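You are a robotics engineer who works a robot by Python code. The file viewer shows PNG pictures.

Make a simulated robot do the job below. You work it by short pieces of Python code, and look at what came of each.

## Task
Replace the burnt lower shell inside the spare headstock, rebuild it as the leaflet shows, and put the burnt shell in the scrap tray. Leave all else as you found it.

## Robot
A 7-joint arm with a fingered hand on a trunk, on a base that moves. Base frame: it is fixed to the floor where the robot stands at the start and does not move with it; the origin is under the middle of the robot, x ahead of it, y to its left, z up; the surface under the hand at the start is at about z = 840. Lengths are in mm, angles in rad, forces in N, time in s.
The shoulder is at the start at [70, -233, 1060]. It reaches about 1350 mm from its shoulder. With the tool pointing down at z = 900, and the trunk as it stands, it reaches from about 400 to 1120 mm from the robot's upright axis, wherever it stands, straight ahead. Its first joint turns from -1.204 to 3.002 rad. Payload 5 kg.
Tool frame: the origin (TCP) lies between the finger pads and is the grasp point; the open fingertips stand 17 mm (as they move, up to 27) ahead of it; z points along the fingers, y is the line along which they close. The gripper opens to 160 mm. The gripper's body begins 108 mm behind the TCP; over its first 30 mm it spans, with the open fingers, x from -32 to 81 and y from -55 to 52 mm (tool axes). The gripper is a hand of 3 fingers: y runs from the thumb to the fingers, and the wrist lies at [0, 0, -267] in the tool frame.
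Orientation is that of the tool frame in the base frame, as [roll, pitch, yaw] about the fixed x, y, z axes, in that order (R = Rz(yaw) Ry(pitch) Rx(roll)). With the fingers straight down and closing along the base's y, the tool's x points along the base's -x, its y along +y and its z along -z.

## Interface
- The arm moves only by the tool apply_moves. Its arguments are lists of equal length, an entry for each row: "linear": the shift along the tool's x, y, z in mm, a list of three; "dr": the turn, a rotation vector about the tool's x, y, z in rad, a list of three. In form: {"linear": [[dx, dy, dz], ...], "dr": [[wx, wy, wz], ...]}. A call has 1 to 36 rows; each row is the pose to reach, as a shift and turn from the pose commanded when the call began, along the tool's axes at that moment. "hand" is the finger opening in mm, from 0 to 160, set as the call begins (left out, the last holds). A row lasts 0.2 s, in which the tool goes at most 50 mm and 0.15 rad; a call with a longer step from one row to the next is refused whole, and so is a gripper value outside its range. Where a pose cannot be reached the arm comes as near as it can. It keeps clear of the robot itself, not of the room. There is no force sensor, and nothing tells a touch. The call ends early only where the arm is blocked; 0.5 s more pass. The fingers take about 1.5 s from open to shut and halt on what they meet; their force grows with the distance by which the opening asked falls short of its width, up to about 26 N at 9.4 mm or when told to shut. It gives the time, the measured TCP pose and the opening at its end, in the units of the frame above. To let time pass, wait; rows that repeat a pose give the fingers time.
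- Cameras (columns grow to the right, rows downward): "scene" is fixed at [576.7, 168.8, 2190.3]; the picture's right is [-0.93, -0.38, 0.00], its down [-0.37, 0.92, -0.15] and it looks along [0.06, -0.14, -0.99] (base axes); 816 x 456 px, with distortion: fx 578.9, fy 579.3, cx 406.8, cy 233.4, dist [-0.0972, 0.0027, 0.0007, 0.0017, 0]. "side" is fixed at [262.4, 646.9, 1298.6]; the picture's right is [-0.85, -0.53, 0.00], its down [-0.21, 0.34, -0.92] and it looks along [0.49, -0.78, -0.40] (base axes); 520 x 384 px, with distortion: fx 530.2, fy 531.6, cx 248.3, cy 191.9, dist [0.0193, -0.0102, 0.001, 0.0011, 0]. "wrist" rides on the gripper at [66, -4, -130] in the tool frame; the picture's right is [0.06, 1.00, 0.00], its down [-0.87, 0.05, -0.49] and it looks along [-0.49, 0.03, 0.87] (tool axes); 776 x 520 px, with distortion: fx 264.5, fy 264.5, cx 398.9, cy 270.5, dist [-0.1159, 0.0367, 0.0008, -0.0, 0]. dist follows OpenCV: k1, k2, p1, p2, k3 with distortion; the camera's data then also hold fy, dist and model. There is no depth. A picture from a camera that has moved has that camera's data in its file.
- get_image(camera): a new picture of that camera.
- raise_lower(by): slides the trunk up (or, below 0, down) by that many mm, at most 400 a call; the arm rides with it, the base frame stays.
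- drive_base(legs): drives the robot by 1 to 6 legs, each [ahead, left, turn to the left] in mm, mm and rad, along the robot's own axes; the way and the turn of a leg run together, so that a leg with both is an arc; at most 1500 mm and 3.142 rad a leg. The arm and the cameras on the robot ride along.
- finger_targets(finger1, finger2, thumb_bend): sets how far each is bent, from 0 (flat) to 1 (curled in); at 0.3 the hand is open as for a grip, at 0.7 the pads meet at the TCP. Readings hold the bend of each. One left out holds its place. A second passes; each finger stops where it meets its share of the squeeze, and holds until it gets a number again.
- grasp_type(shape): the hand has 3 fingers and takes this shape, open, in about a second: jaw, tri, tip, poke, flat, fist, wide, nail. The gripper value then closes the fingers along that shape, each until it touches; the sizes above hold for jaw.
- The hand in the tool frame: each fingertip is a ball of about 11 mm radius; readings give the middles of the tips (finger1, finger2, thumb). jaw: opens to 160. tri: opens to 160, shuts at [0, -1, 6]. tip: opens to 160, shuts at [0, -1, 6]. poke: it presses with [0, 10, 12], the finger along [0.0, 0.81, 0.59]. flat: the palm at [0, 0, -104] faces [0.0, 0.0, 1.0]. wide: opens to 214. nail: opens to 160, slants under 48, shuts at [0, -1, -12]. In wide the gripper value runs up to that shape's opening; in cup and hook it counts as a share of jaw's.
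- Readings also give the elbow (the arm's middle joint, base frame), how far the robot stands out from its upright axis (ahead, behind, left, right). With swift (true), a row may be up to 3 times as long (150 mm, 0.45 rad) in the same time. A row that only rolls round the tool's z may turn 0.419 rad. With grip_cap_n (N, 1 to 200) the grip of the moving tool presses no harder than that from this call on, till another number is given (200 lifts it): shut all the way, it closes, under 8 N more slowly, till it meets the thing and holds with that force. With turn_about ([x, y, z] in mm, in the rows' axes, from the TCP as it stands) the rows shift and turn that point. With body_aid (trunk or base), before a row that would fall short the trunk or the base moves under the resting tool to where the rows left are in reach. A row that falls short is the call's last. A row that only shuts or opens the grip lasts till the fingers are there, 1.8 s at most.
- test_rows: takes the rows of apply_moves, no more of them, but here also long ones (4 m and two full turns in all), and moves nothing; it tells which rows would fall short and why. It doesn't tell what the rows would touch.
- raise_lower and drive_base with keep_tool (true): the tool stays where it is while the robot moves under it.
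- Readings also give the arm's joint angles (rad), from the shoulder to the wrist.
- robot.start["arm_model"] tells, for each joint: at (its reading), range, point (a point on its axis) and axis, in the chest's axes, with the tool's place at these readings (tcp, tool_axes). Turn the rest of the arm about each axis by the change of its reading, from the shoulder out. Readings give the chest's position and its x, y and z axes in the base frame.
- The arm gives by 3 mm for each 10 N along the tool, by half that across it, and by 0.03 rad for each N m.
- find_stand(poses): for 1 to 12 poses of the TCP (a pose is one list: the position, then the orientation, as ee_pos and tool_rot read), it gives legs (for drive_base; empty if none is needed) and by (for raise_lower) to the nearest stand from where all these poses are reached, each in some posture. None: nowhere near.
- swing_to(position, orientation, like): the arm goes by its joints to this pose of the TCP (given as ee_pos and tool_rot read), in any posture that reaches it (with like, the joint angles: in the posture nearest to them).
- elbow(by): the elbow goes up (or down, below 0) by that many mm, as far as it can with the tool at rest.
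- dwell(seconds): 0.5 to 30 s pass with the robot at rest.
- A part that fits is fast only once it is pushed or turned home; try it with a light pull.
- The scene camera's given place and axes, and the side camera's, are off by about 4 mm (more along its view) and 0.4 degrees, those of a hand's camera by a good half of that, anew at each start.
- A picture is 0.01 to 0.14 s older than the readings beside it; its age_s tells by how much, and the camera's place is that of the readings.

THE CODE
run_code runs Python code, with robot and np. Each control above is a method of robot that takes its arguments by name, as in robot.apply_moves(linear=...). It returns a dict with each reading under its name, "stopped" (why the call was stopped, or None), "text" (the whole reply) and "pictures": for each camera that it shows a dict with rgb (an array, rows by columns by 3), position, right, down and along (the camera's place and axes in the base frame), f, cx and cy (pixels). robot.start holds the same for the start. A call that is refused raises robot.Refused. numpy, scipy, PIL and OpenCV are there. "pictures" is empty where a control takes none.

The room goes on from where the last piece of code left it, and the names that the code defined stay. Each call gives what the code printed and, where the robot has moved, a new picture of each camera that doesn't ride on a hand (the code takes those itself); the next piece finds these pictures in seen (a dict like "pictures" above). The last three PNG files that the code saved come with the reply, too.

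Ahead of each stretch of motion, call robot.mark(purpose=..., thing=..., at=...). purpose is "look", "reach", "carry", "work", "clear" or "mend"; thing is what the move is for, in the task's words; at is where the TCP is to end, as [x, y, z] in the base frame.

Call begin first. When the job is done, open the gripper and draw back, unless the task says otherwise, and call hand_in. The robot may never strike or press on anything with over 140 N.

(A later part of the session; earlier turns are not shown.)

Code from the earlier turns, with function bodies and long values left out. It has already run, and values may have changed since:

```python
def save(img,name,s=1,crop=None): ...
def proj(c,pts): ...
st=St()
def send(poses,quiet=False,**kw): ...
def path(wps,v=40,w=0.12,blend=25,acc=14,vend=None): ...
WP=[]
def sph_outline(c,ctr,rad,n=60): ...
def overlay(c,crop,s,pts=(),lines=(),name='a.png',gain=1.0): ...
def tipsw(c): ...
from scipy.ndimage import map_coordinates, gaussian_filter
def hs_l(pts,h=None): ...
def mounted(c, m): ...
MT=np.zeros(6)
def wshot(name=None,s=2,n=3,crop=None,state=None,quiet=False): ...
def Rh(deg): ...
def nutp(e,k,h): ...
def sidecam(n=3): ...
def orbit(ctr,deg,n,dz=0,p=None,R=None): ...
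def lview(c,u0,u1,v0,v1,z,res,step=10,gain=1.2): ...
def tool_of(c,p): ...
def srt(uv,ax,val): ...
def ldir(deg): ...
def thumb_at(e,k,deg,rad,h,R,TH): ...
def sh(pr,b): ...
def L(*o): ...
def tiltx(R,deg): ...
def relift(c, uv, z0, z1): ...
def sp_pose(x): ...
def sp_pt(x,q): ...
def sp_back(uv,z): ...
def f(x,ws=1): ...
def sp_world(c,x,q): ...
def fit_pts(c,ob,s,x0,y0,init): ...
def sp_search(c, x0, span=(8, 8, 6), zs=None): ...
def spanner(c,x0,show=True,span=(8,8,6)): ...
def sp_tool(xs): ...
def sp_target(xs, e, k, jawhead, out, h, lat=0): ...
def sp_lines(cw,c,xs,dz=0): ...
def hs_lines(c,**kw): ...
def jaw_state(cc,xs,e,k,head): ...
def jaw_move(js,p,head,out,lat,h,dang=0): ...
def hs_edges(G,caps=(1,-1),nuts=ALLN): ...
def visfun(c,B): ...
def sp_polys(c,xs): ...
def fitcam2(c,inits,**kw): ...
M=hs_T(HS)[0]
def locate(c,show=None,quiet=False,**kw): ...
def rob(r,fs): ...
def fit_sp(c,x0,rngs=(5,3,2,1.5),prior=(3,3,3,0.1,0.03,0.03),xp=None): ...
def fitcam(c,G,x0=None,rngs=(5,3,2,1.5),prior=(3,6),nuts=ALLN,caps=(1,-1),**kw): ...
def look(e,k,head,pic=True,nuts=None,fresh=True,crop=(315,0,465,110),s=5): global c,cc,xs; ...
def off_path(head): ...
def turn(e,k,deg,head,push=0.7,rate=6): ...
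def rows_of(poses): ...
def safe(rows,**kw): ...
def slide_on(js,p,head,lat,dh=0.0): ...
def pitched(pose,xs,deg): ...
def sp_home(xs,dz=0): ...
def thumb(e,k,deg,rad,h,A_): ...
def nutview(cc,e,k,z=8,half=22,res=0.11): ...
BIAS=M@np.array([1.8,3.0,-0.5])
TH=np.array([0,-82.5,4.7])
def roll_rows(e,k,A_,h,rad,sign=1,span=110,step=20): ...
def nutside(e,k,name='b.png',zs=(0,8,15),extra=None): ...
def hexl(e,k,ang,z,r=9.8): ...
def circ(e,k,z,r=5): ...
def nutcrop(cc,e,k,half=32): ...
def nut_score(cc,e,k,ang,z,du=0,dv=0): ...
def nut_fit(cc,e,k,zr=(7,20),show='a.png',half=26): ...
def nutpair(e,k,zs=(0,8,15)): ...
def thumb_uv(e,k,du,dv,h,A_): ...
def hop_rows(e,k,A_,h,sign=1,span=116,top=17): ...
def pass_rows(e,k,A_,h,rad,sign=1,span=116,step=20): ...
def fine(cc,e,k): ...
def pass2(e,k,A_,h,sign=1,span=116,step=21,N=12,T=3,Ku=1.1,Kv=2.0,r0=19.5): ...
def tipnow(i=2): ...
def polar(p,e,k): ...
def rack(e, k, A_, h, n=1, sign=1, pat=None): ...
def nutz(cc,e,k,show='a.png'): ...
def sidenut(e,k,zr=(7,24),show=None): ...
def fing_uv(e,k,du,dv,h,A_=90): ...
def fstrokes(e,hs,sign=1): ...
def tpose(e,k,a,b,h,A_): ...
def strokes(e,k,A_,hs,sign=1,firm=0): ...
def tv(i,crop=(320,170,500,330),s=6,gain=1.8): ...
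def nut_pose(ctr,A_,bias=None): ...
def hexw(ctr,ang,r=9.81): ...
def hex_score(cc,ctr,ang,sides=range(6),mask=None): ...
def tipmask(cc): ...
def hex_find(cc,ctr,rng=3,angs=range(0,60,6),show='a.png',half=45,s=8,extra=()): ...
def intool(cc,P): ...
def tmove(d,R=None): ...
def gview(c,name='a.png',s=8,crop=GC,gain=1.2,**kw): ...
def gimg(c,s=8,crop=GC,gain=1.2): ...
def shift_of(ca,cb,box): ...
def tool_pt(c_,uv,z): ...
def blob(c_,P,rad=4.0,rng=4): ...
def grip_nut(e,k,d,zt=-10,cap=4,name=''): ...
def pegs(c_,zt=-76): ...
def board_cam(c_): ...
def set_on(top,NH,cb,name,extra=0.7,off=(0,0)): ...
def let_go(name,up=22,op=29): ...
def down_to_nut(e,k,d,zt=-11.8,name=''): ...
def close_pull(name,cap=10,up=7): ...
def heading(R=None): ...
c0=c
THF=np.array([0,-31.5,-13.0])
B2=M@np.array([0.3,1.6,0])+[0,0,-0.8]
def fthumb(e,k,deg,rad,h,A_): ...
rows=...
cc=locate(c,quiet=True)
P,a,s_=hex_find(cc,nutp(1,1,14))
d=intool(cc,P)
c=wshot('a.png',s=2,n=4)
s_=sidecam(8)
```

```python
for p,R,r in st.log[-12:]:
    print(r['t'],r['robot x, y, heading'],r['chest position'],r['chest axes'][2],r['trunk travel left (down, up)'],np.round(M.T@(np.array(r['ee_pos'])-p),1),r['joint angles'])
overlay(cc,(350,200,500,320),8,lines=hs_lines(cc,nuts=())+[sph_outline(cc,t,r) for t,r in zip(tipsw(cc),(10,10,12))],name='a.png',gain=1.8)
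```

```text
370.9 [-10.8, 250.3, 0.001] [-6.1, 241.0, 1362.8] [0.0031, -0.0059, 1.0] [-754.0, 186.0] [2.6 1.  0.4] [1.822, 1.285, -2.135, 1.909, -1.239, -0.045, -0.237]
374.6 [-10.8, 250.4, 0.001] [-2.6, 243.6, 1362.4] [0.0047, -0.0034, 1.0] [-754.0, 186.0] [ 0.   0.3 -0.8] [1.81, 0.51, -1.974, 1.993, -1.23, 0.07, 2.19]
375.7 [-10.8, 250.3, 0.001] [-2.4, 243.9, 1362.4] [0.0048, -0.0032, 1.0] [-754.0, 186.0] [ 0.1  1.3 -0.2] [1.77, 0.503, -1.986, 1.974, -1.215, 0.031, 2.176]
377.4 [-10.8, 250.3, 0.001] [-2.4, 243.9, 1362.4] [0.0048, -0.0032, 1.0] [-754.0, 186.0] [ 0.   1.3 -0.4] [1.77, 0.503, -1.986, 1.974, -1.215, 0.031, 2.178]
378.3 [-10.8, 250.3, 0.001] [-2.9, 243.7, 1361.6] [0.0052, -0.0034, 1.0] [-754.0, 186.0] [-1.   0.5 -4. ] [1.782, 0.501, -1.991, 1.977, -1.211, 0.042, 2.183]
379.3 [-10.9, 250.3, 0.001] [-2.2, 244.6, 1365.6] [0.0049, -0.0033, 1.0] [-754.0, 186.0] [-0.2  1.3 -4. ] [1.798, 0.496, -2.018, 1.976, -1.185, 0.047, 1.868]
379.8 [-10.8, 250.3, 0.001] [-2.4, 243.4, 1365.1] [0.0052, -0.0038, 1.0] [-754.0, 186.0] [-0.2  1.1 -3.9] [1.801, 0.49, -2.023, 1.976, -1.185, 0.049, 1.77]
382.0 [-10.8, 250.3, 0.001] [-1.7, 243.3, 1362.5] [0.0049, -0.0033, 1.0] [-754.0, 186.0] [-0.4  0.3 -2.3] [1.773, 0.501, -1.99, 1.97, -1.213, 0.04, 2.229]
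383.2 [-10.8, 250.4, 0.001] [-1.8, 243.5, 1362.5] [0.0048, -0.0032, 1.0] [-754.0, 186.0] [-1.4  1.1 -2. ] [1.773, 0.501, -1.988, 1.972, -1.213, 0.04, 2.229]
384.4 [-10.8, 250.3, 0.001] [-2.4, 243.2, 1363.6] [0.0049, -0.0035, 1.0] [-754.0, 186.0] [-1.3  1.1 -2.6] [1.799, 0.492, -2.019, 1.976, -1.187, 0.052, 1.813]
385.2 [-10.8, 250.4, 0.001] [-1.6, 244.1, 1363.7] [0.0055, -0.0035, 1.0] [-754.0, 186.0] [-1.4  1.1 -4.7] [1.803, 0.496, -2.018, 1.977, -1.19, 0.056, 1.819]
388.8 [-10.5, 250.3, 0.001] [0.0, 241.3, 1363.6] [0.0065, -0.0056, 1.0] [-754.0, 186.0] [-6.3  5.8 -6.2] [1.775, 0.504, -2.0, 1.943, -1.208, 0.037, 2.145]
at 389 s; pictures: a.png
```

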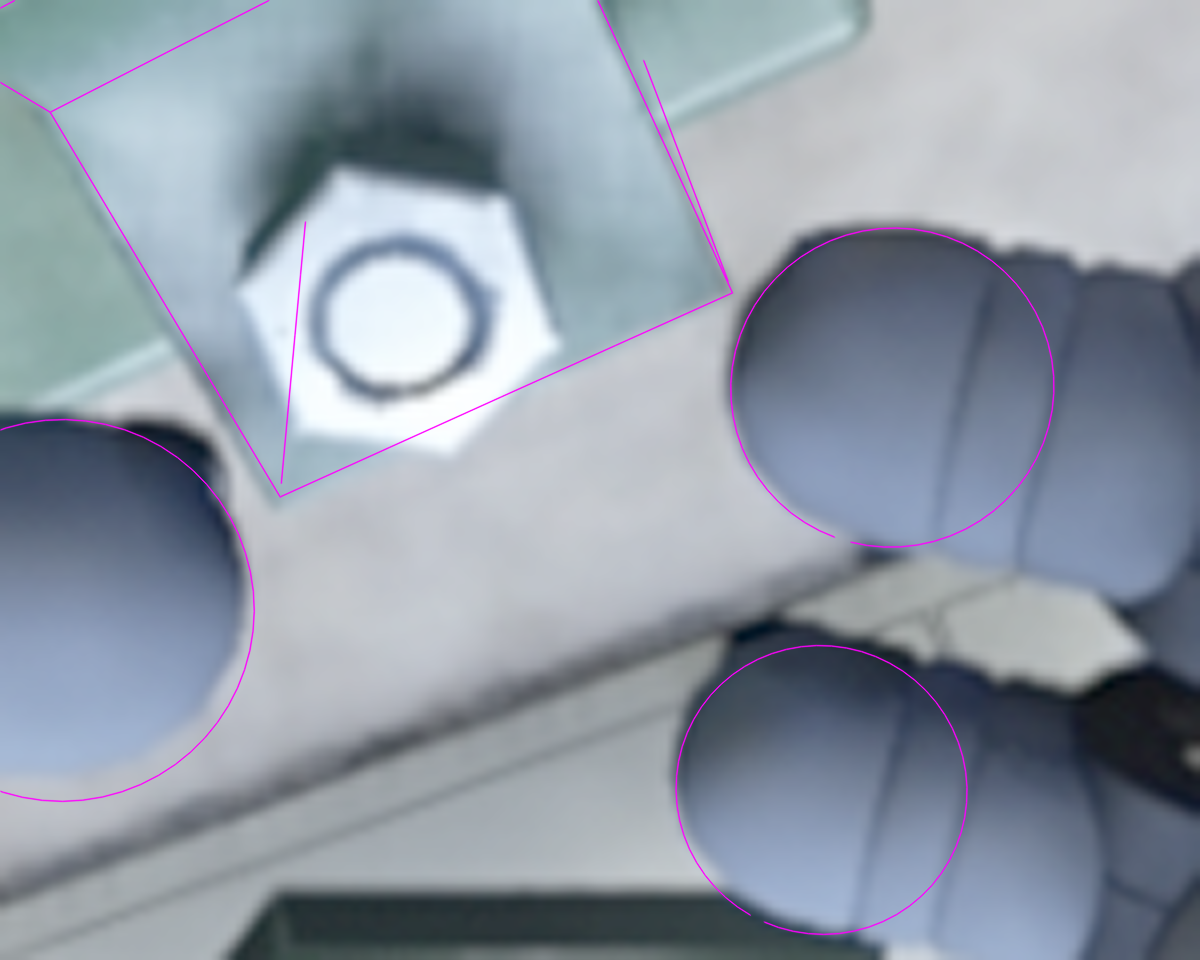

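```python
R=Rh(-30);p=nutp(1,1,3.2)-R@np.array([0,3.3,0])-B2
robot.mark(purpose='mend',thing='far pulley-side cap nut',at=list(map(float,p)))
send([(st.p+[0,0,5],R),((st.p+p)/2+[0,0,6],R),(p+[0,0,5],R),(p+[0,0,2],R),(p,R)],hand=24)
c=wshot(n=4,quiet=True);cc=locate(c,quiet=True)
P,a,s_=hex_find(cc,nutp(1,1,14));d=intool(cc,P);print('nut',hs_l(P),round(a),round(s_),'in tool',d,hs_l(cc['tcp']))
```

```text
t 390.1 pos [666.8 159.1 938.6] H [ 84.99  41.85 938.6 ] err [ 1.27  1.6  -0.45] rot err [-1.6 -2.6 -0.6] open 23.6 stop None
   tips [[15.1, 21.4, -12.5], [-15.1, 22.4, -12.3], [0.0, -23.8, -13.5]] q [1.772, 0.501, -1.988, 1.974, -1.215, 0.033, 2.182]
nut [84.85 48.19 14.  ] 55 49 in tool [ -0.3    2.86 -10.18] [82.5  46.51  3.83]
at 390 s; pictures: scene, side, a.png
```

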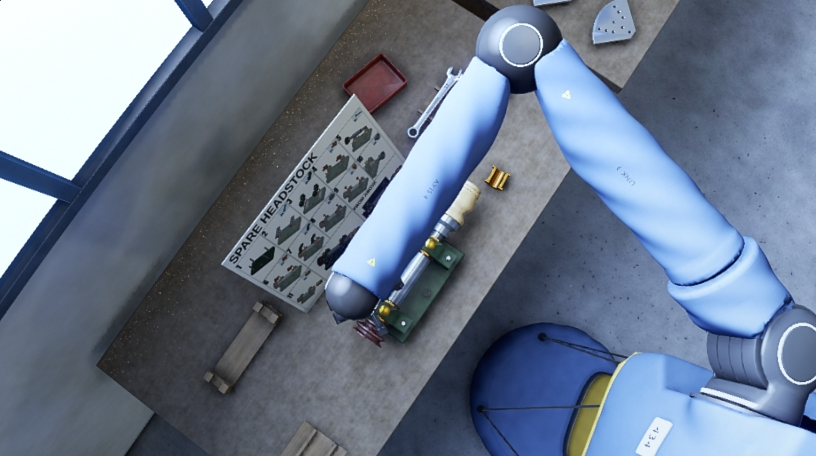

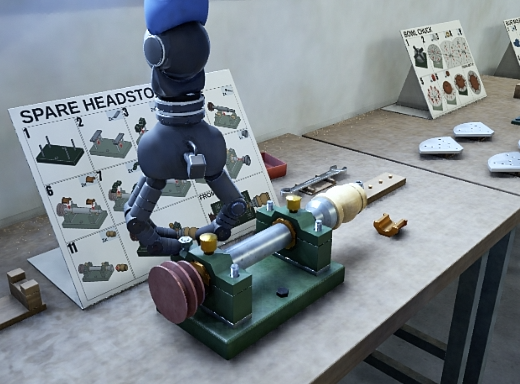

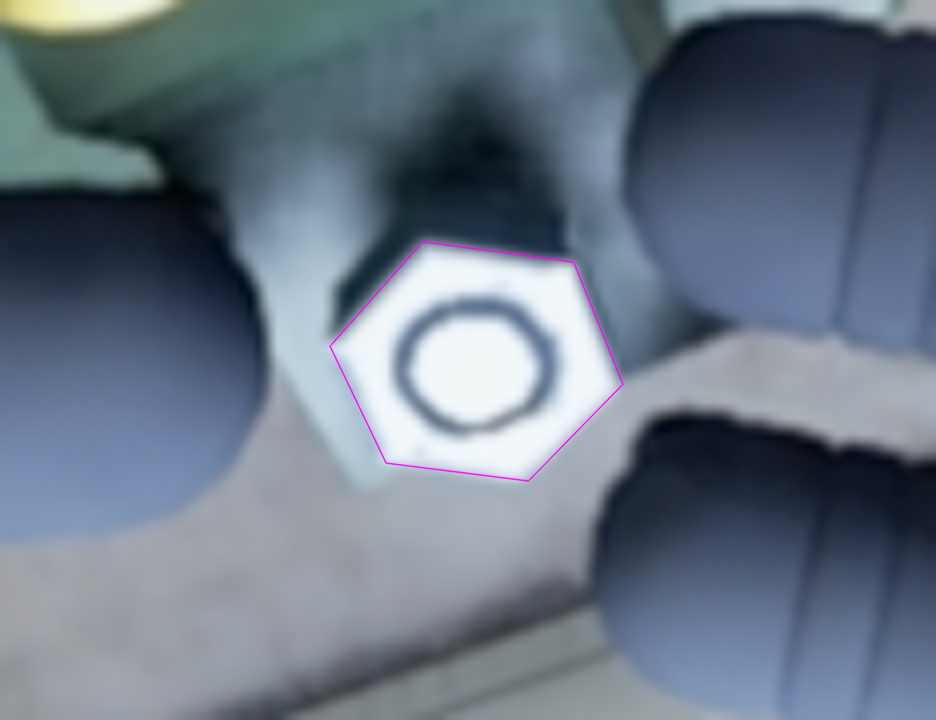

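```python
st.p=st.p.copy()
r=send([tmove([0,0,0.9])]*3,hand=0,grip_cap_n=22);c0=c=wshot(n=3,quiet=True);t=np.array(r['fingertips'])
if max(t[0,1],t[1,1])<17:
    robot.mark(purpose='work',thing='far pulley-side cap nut',at=list(map(float,st.p+[0,0,8.5])))
    send([tmove([0,0,-4]),tmove([0,0,-7.5]),tmove([0,0,-8.5])]);c=wshot(n=3,quiet=True)
save(np.hstack([gimg(c0,7),gimg(c,7)]),'a.png')
```

```text
t 392.0 pos [665.7 158.5 937. ] H [ 84.16  40.91 937.  ] err [ 0.17  1.   -1.15] rot err [-1.6 -2.6 -0.6] open 4.2 stop None
   tips [[14.9, 10.4, -13.8], [-14.7, 10.8, -13.4], [-0.2, -14.0, -14.3]] q [1.77, 0.501, -1.988, 1.974, -1.213, 0.03, 2.182]
t 393.1 pos [663.6 155.1 943.1] H [ 80.39  39.6  943.1 ] err [-1.93 -2.4  -3.55] rot err [-6.8  0.8  0.4] open 0.0 stop None
   tips [[14.6, 7.9, -9.8], [-15.1, 2.2, -16.3], [-0.1, -10.9, -14.2]] q [1.777, 0.504, -1.984, 1.979, -1.225, 0.038, 2.183]
at 393 s; pictures: scene, side, a.png
```

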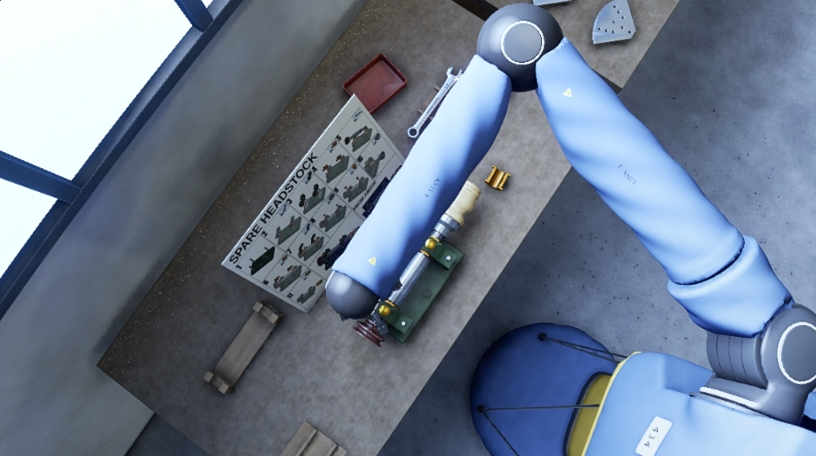

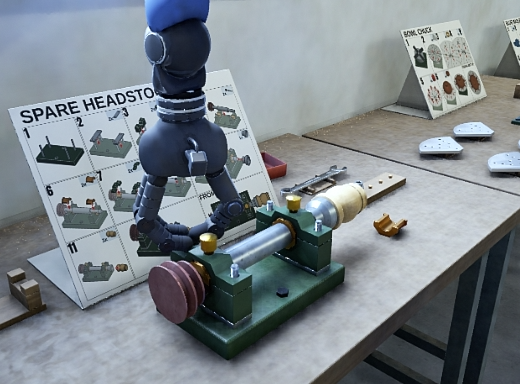

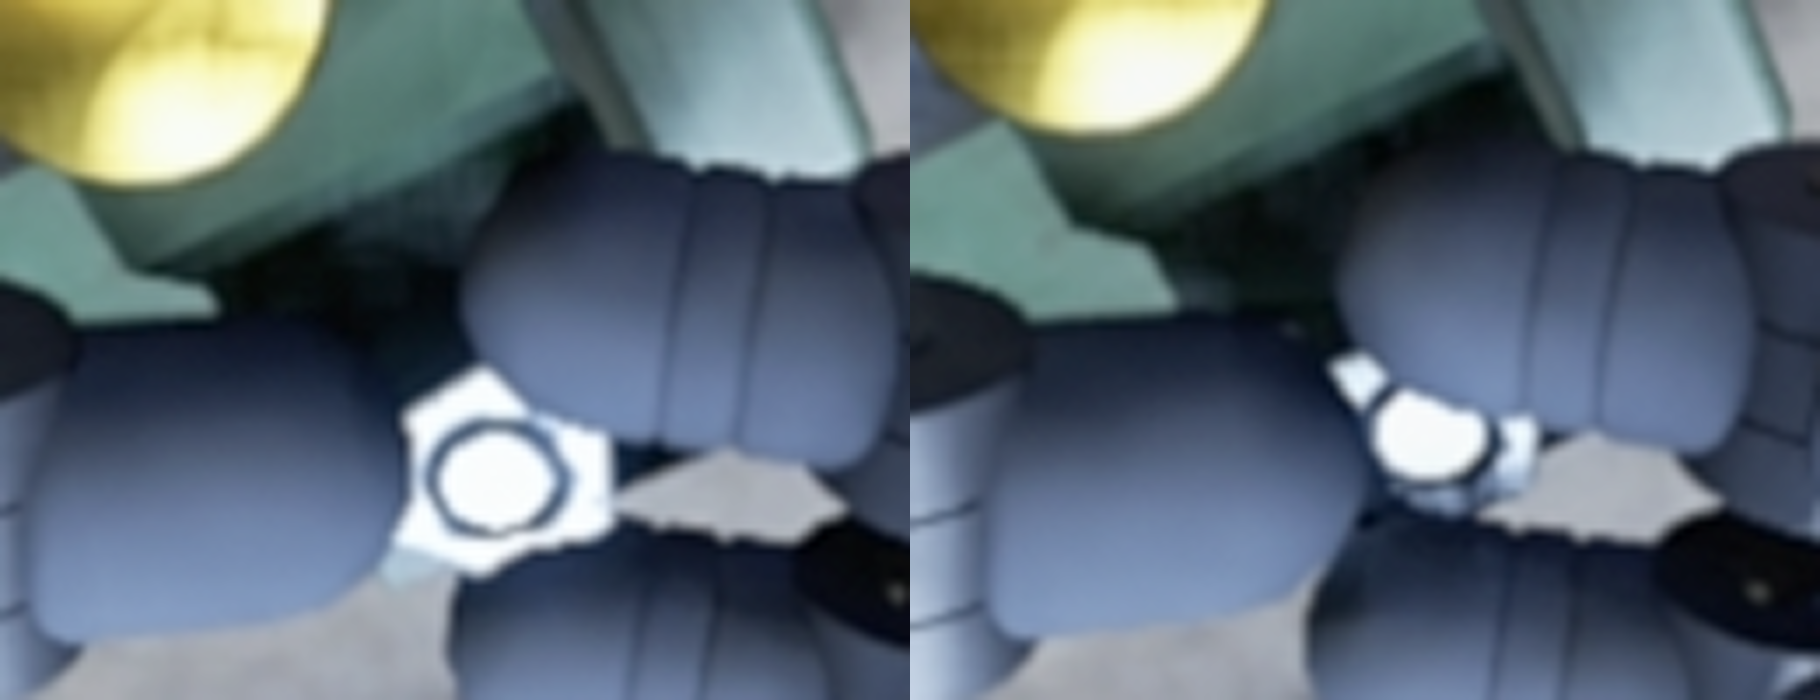

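```python
robot.mark(purpose='mend',thing='far pulley-side cap nut',at=list(map(float,tmove([0,0,8.8])[0])))
send([tmove([0,0,1.5]),tmove([0,0,2]),tmove([0,0,4]),tmove([0,0,7]),tmove([0,0,8.8])],hand=19,grip_cap_n=10,quiet=True)
c=wshot(n=4,quiet=True);cc=locate(c,quiet=True)
P,a,s_=hex_find(cc,nutp(1,1,14));d=intool(cc,P);print('nut',hs_l(P),round(a),round(s_),'in tool',d,hs_l(cc['tcp']),st.last['fingertips'],sidenut(1,1,zr=(10,18)))
```

```text
nut [84.97 48.4  14.  ] 36 51 in tool [ -0.23   4.7  -11.78] [81.   45.86  2.23] [[15.5, 20.5, -10.7], [-14.8, 19.7, -12.4], [-1.1, -20.9, -12.7]] (np.float64(35.2), np.float64(14.11), np.float64(71.8))
at 394 s; pictures: scene, side, a.png
```

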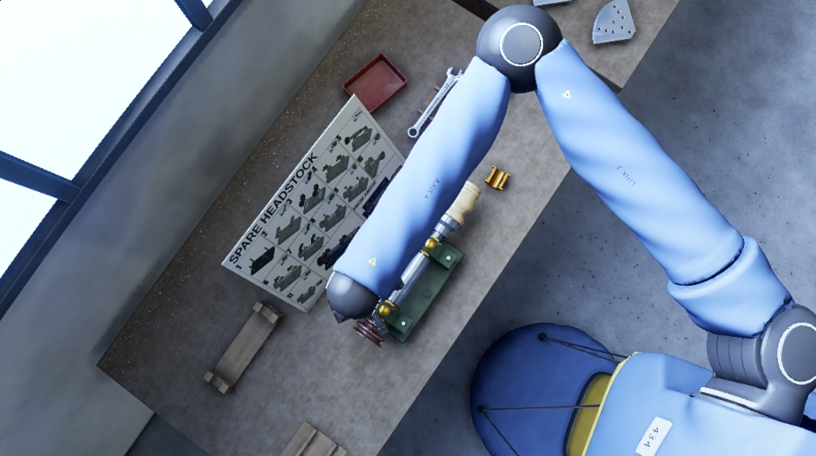

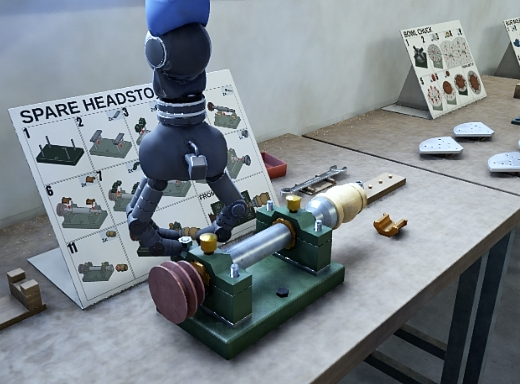

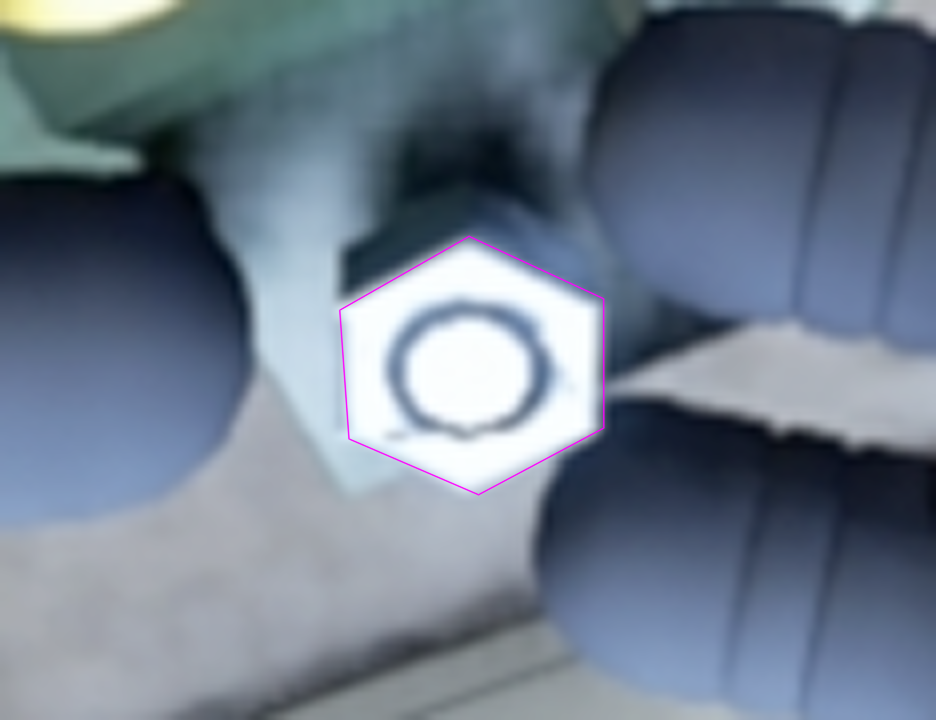

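```python
st.p=st.p+st.R@np.array([0,0.6,-0.3]);_p=st.p.copy();st.p=_p-st.R@np.array([0,0.6,-0.3])
r=send([(_p,st.R)]*3,hand=0,grip_cap_n=10);c0=c=wshot(n=3,quiet=True);t=np.array(r['fingertips'])
if max(t[0,1],t[1,1])<16.5:
    robot.mark(purpose='work',thing='far pulley-side cap nut',at=list(map(float,st.p+[0,0,8])))
    send([tmove([0,0,-3]),tmove([0,0,-6]),tmove([0,0,-8])]);c=wshot(n=3,quiet=True)
save(np.hstack([gimg(c0,7),gimg(c,7)]),'a.png')
```

```text
t 395.9 pos [665.5 157.3 936.1] H [ 82.95  40.98 936.1 ] err [-0.43 -0.65 -2.05] rot err [-2.3 -3.4  0.4] open 3.7 stop None
   tips [[15.0, 10.8, -11.3], [-14.8, 10.8, -11.9], [-0.3, -14.5, -13.2]] q [1.775, 0.499, -1.993, 1.974, -1.21, 0.033, 2.182]
t 396.8 pos [665.9 157.2 942.1] H [ 82.94  41.39 942.1 ] err [-0.03 -0.75 -4.05] rot err [-3.1 -2.6  0.4] open 0.7 stop None
   tips [[14.9, 11.4, -10.6], [-15.0, 11.1, -10.9], [-1.0, -14.2, -13.0]] q [1.782, 0.501, -1.988, 1.977, -1.216, 0.04, 2.185]
at 397 s; pictures: scene, side, a.png
```

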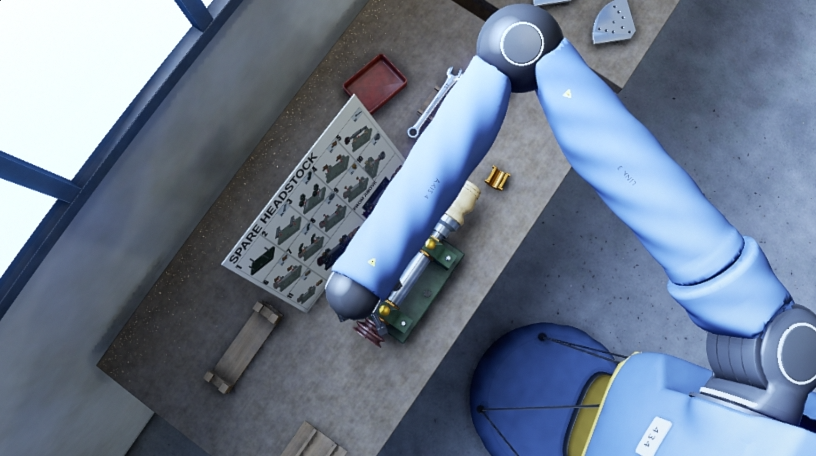

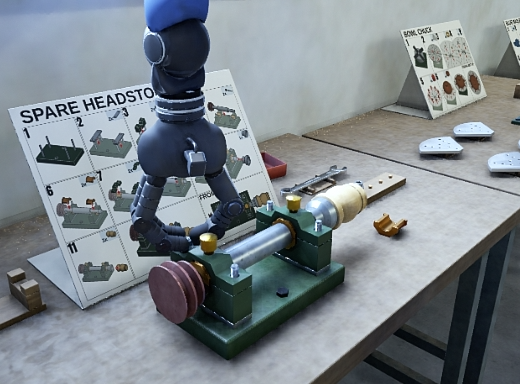

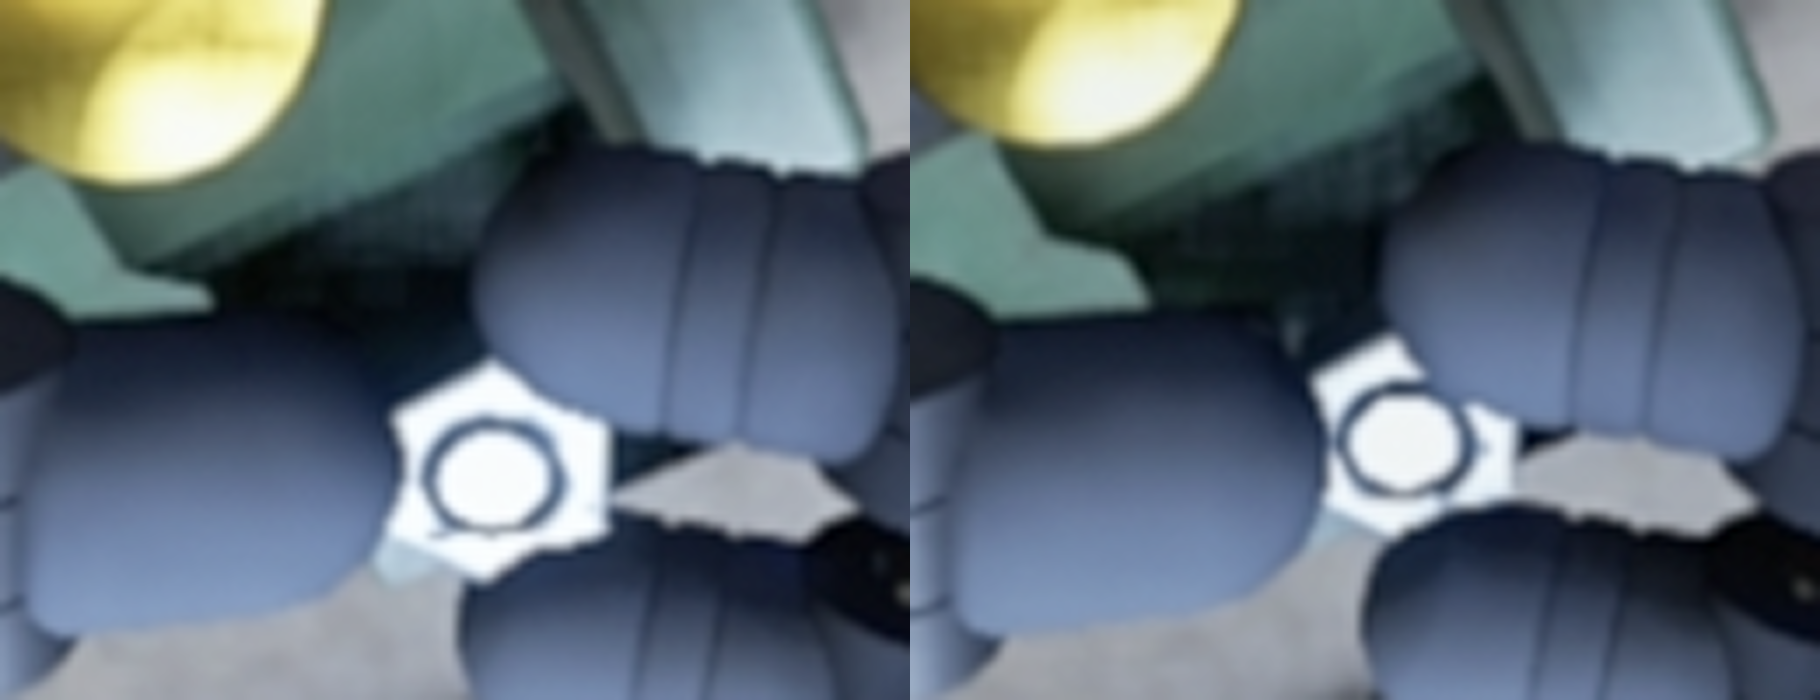

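```python
p,R=tpose(1,1,-16,25,14,60)
send([tmove([0,0,2]),tmove([0,0,2])],hand=24,grip_cap_n=200,quiet=True)
rows=path([(st.p+[0,0,48],Rh(-24)),((st.p+p)/2+[0,0,52],Rh(18)),(p+[0,0,42],Rh(56)),(p,R)],v=35,w=0.145,blend=14)
print(len(rows),[(round(hs_l(q)[2]),round(heading(r_))) for q,r_ in rows])
robot.mark(purpose='mend',thing='far pulley-side cap nut',at=list(map(float,p)))
send(rows[:2],quiet=True);safe(rows[2:],hand=140)
c=wshot(n=3);cc=locate(c);print(polar(tipsw(cc)[2],1,1),polar(p+R@TH+BIAS,1,1),[hs_l(t) for t in tipsw(cc)[:2]])
if np.linalg.norm(tipsw(cc)[2]-(p+R@TH+BIAS))<4:
    robot.mark(purpose='work',thing='far pulley-side cap nut',at=list(map(float,p)))
    safe(strokes(1,1,60,[14,14],firm=0.8)[1:])
    c=wshot(n=4,quiet=True);cc=locate(c,quiet=True)
    P,a,s_=hex_find(cc,nutp(1,1,14));print('nut',hs_l(P),round(a),round(s_),sidenut(1,1,zr=(10,18)))
```

```text
15 [(21, -29), (44, -26), (58, -19), (60, -12), (61, -4), (63, 4), (65, 12), (66, 20), (65, 27), (64, 35), (63, 43), (62, 51), (51, 57), (29, 59), (19, 60)]
t 401.6 pos [612.3 184.6 951.7] H [ 97.97 -16.9  951.7 ] err [-0.52 -1.13 -2.55] rot err [-3.8 -2.7  3.8] open 139.7 stop None
   tips [[14.7, 80.4, 7.0], [-15.0, 80.7, 6.2], [0.0, -81.6, 4.9]] q [1.866, 0.438, -2.068, 2.094, -1.129, 0.049, 0.764]
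pic 136 tcp local [ 98.98 -12.17  17.98] off cmd [ 0.98  0.62 -1.22] rot [-3.2  0.1  5.9]
  fit: tcp shift [-1.72  1.32  1.24] rot [ 0.23  0.13 -0.21] n 270 md 0.2
[203.2  30.5  14.5] [207.4  29.7  14. ] [array([124.27, -87.98,  12.11]), array([150.22, -73.54,  12.84])]
t 405.9 pos [624.  191.7 953.1] H [107.46  -7.04 953.1 ] err [-1.34  1.15 -1.15] rot err [ 0.4 -2.5  4.8] open 139.0 stop None
   tips [[14.7, 80.4, 7.0], [-15.0, 80.7, 6.2], [-0.2, -81.0, 5.2]] q [1.859, 0.429, -2.059, 2.065, -1.134, 0.056, 0.749]
nut [84.19 47.88 14.  ] 49 48 (np.float64(5.0), np.float64(13.72), np.float64(38.1))
at 406 s; pictures: scene, side, a.png
```

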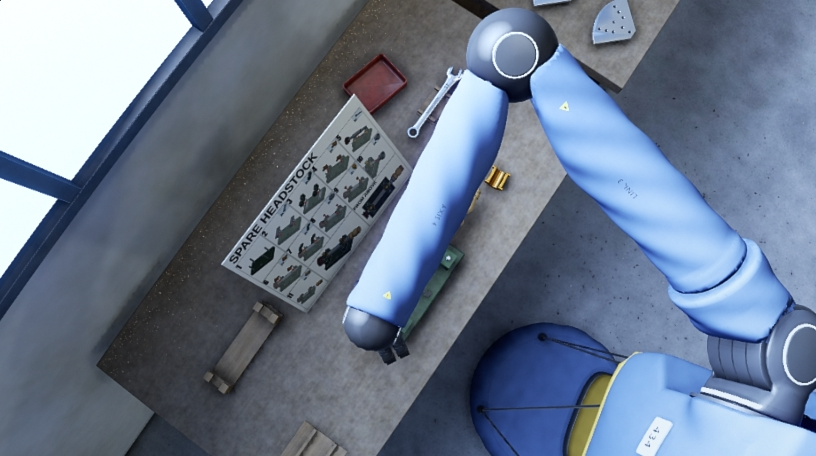

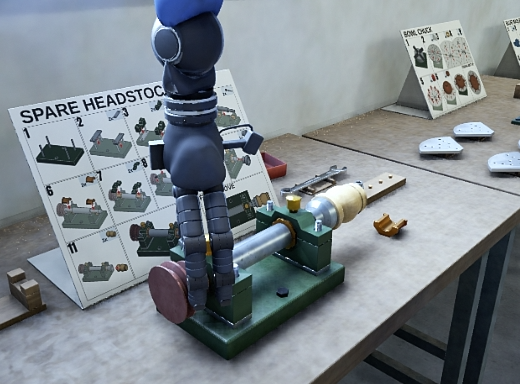

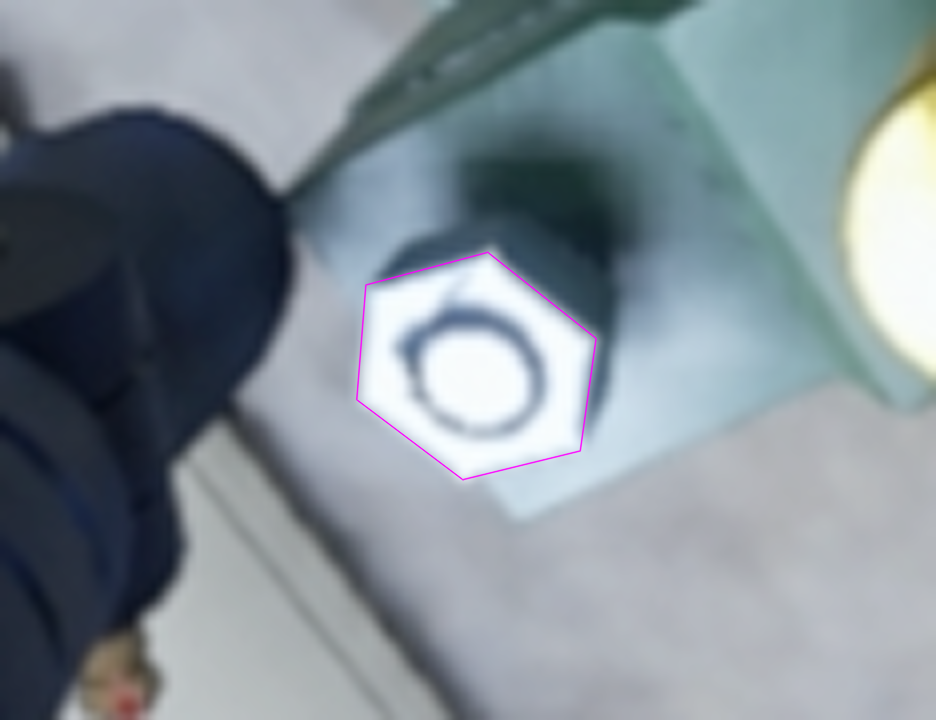

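```python
def ringfit(cc,e,k,P):
    # dark ring between nut top (hole edge) and stud top: fit both circles in the plane z=14
    from scipy.optimize import minimize
    im=gaussian_filter(cc['rgb'].astype(float).mean(2),0.4)
    ts=np.arange(0,360,10);rr=np.arange(2.5,7.6,0.1)
    Pw=np.array([[P+ldir(t)*r for r in rr] for t in ts]);uv=proj(cc,Pw.reshape(-1,3)).reshape(len(ts),len(rr),2)
    v=map_coordinates(im,[uv[...,1],uv[...,0]],order=3)
    lo=v.min(1,keepdims=True);ref=np.minimum(v[:,:5].mean(1),v[:,-5:].mean(1))[:,None]
    w=np.clip(ref-v,0,None)/np.maximum(ref-lo,1);dep=(ref-lo)[:,0]
    area=np.clip(ref-v,0,None).sum(1)*0.1/np.percentile(dep,80)
    A_=np.stack([np.ones(len(ts)),np.cos(np.radians(ts)),-np.sin(np.radians(ts))],1);co=np.linalg.lstsq(A_,area,rcond=None)[0]
    d=hs_l(cc['position'])-hs_l(P);vw=d[:2]/d[2]
    return np.round(co[0],2),np.round(co[1:]@vw/(vw@vw),2)
for i,e,k in[(70,-1,1),(71,-1,1),(74,1,1),(len(WP)-1,1,1),(79,1,-1),(82,-1,-1),(84,-1,-1),(94,-1,1),(102,-1,1),(108,1,-1),(109,1,-1),(118,1,1),(119,1,1),(128,1,1),(133,1,1)]:
    q=locate(mounted(WP[i],MT),quiet=True);P,a,s_=hex_find(q,nutp(e,k,14),rng=2,show=None)
    print(i,(e,k),round(a),round(s_),ringfit(q,e,k,P))
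```

```text
70 (-1, 1) 56 46 (np.float64(1.26), np.float64(0.18))
71 (-1, 1) 58 46 (np.float64(1.23), np.float64(0.2))
74 (1, 1) 1 45 (np.float64(1.12), np.float64(0.41))
137 (1, 1) 49 48 (np.float64(1.34), np.float64(0.67))
79 (1, -1) 33 43 (np.float64(1.1), np.float64(0.6))
82 (-1, -1) 39 43 (np.float64(1.15), np.float64(0.51))
84 (-1, -1) 39 41 (np.float64(0.81), np.float64(-0.33))
94 (-1, 1) 56 43 (np.float64(0.82), np.float64(-0.59))
102 (-1, 1) 33 48 (np.float64(0.95), np.float64(-0.56))
108 (1, -1) 33 61 (np.float64(1.4), np.float64(-0.76))
109 (1, -1) 32 61 (np.float64(1.2), np.float64(-0.54))
118 (1, 1) 23 48 (np.float64(1.32), np.float64(-0.01))
119 (1, 1) 24 49 (np.float64(1.29), np.float64(0.46))
128 (1, 1) 53 49 (np.float64(1.22), np.float64(-0.26))
133 (1, 1) 36 51 (np.float64(1.3), np.float64(0.39))
at 406 s; pictures: none, as the robot has not moved
```

```python
robot.mark(purpose='work',thing='far pulley-side cap nut',at=list(map(float,st.p)))
safe(strokes(1,1,60,[13.6],firm=3))
c=wshot(n=4,quiet=True);cc=locate(c,quiet=True)
P,a,s_=hex_find(cc,nutp(1,1,14));print('nut',hs_l(P),round(a),round(s_),polar(tipsw(cc)[2],1,1))
```

```text
t 408.4 pos [627.3 191.6 952.9] H [108.08  -3.79 952.9 ] err [ 1.96  1.05 -0.95] rot err [-1.1 -1.2  4.8] open 139.4 stop None
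   tips [[14.7, 80.4, 7.0], [-15.0, 80.7, 6.2], [-0.2, -81.0, 6.9]] q [1.866, 0.424, -2.068, 2.061, -1.126, 0.061, 0.747]
nut [84.39 48.29 14.  ] 24 45 [231.4  28.9  12.6]
at 408 s; pictures: scene, side, a.png
```

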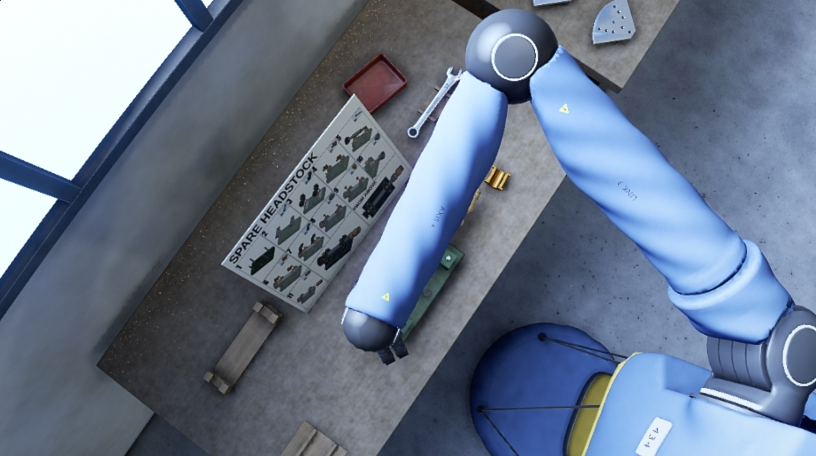

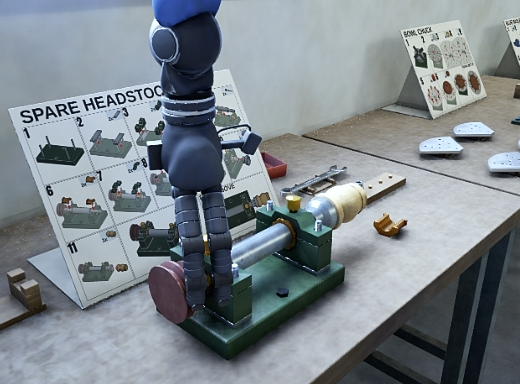

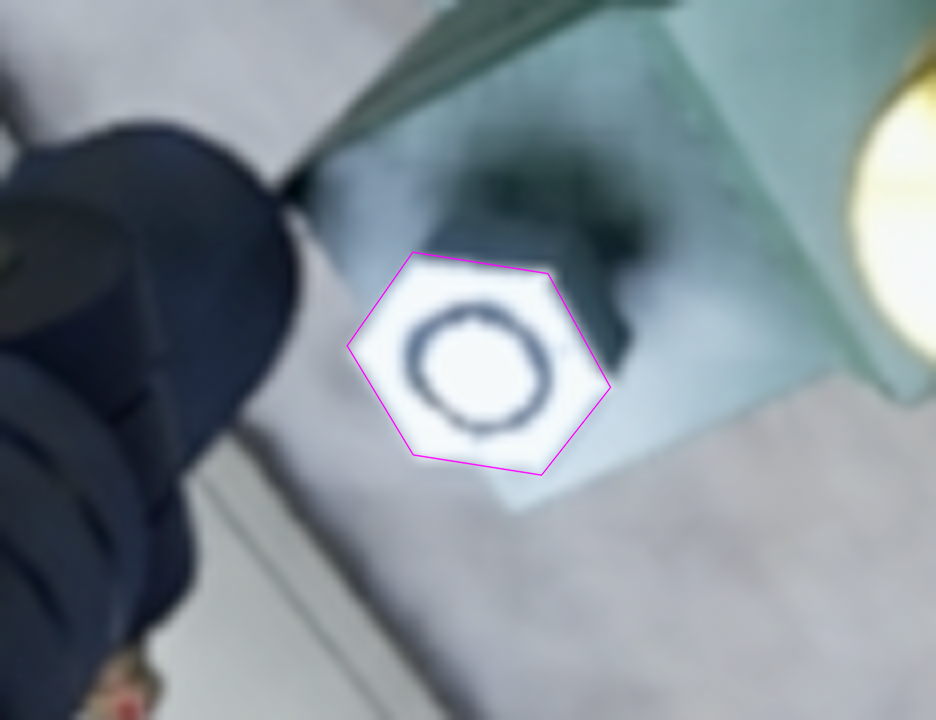

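```python
cA=cc
safe(strokes(1,1,60,[13.6],firm=2.5))
c=wshot(n=6,quiet=True);cc=locate(c,quiet=True)
P,a,s_=hex_find(cc,nutp(1,1,14),show=None);print('nut',hs_l(P),round(a),round(s_),polar(tipsw(cc)[2],1,1))
save(np.hstack([nutview(q,1,1,14,18,0.06) for q in(locate(mounted(WP[137],MT),quiet=True),cA,cc)]),'a.png')
```

```text
t 411.0 pos [622.8 192.1 951.8] H [107.59  -8.29 951.8 ] err [-2.54  1.55 -2.05] rot err [-2.4 -2.7  4.8] open 139.0 stop None
   tips [[14.7, 80.4, 7.0], [-15.0, 80.7, 6.2], [0.2, -80.1, 6.0]] q [1.864, 0.426, -2.068, 2.065, -1.127, 0.058, 0.749]
nut [84.19 47.94 14.  ] 38 45 [226.9  27.9  12.5]
at 411 s; pictures: scene, side, a.png
```

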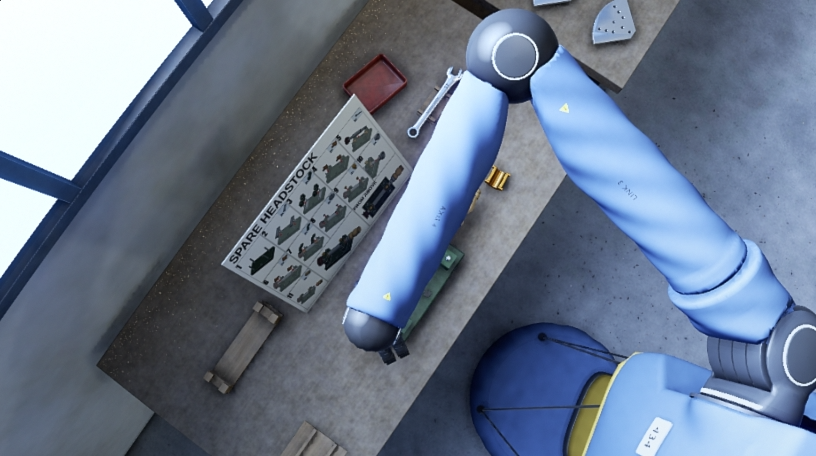

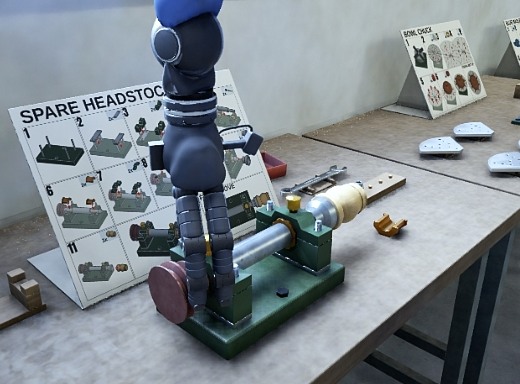

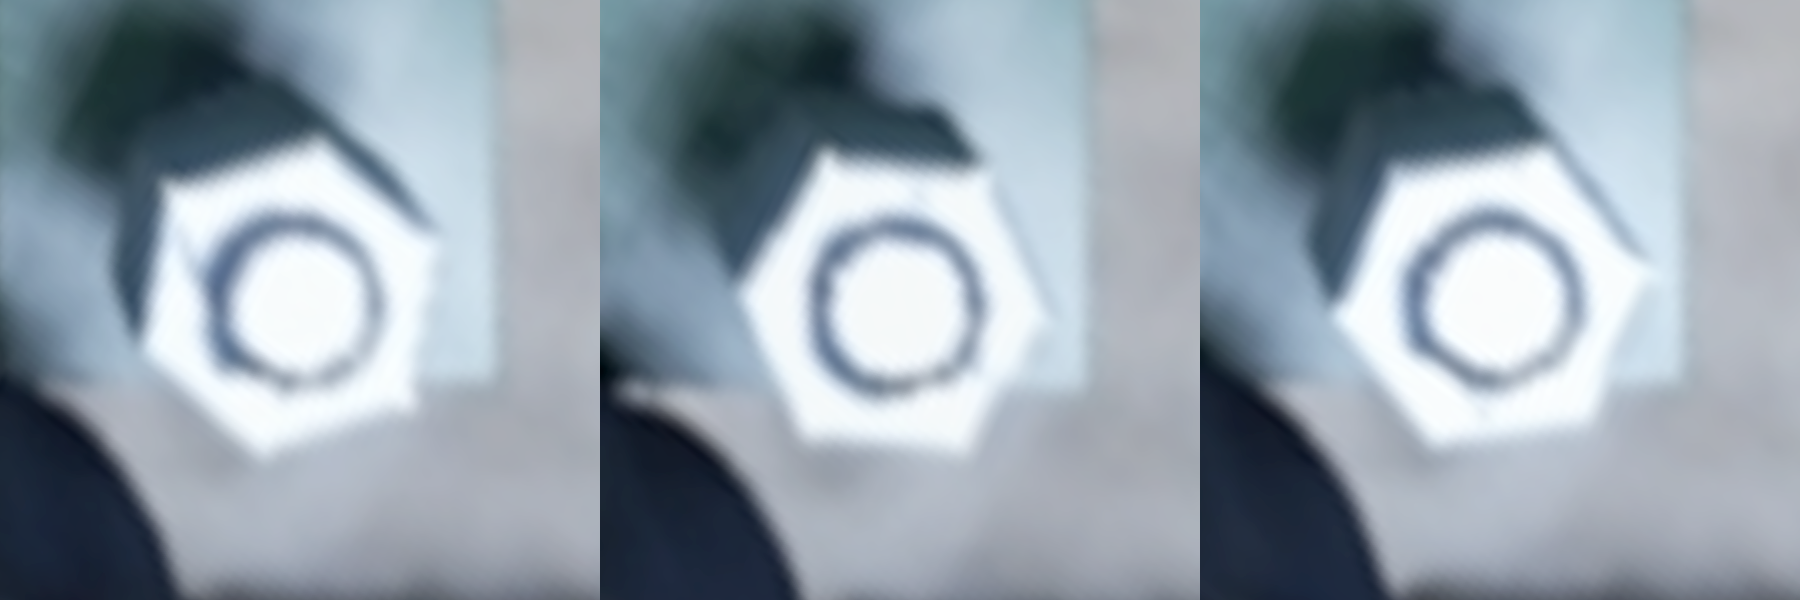

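```python
p,R=nut_pose(nutp(1,1,24),-23,bias=B2)
rows=path([(st.p+[0,0,52],Rh(52)),(p+[0,0,42],Rh(-12)),(p,R)],v=35,w=0.145,blend=14)
print(len(rows),[(round(hs_l(q)[2]),round(heading(r_))) for q,r_ in rows])
robot.mark(purpose='reach',thing='far pulley-side cap nut',at=list(map(float,p-[0,0,21])))
send(rows[:2],quiet=True);safe(rows[2:],hand=22)
c=wshot(n=5);cc=locate(c)
P,a,s_=hex_find(cc,nutp(1,1,14),show='b.png');print(hs_l(P),a,s_,'in tool',intool(cc,P))
d=down_to_nut(1,1,intool(cc,P),zt=-11.2,name='far pulley-side cap nut')
if abs(d[0])<1.5 and -12.3<d[2]<-10: c=close_pull('far pulley-side cap nut',cap=9)
else: save(gimg(WP[-1]),'a.png')
```

```text
13 [(30, 58), (55, 54), (71, 48), (70, 40), (70, 32), (69, 24), (69, 16), (68, 8), (68, 1), (67, -7), (55, -15), (34, -21), (25, -23)]
t 414.6 pos [666.2 157.8 957.9] H [ 83.59  41.55 957.9 ] err [ 0.47  0.71 -1.95] rot err [ 1.9 -0.1  4.2] open 23.1 stop None
   tips [[14.5, 20.7, -11.7], [-14.8, 20.1, -10.8], [0.1, -25.0, -14.2]] q [1.805, 0.504, -1.988, 1.988, -1.215, 0.061, 2.065]
pic 140 tcp local [81.41 45.98 23.58] off cmd [ 0.03  0.95 -1.22] rot [-1.2 -1.5  4.3]
  fit: tcp shift [-0.3  -0.06 -1.28] rot [ 0.59  3.85 -2.94] n 370 md 0.3
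[84.18 47.54 14.  ] 36.25447282742337 45.07525454269452 in tool [-0.31  3.48  8.29]
down: nut [84.42 47.92 14.  ] 38 47 in tool [-0.27  4.73 -9.45] [[14.7, 21.8, -11.2], [-15.1, 20.4, -11.6], [0.4, -23.1, -12.8]]
at 416 s; pictures: scene, side, b.png, a.png
```

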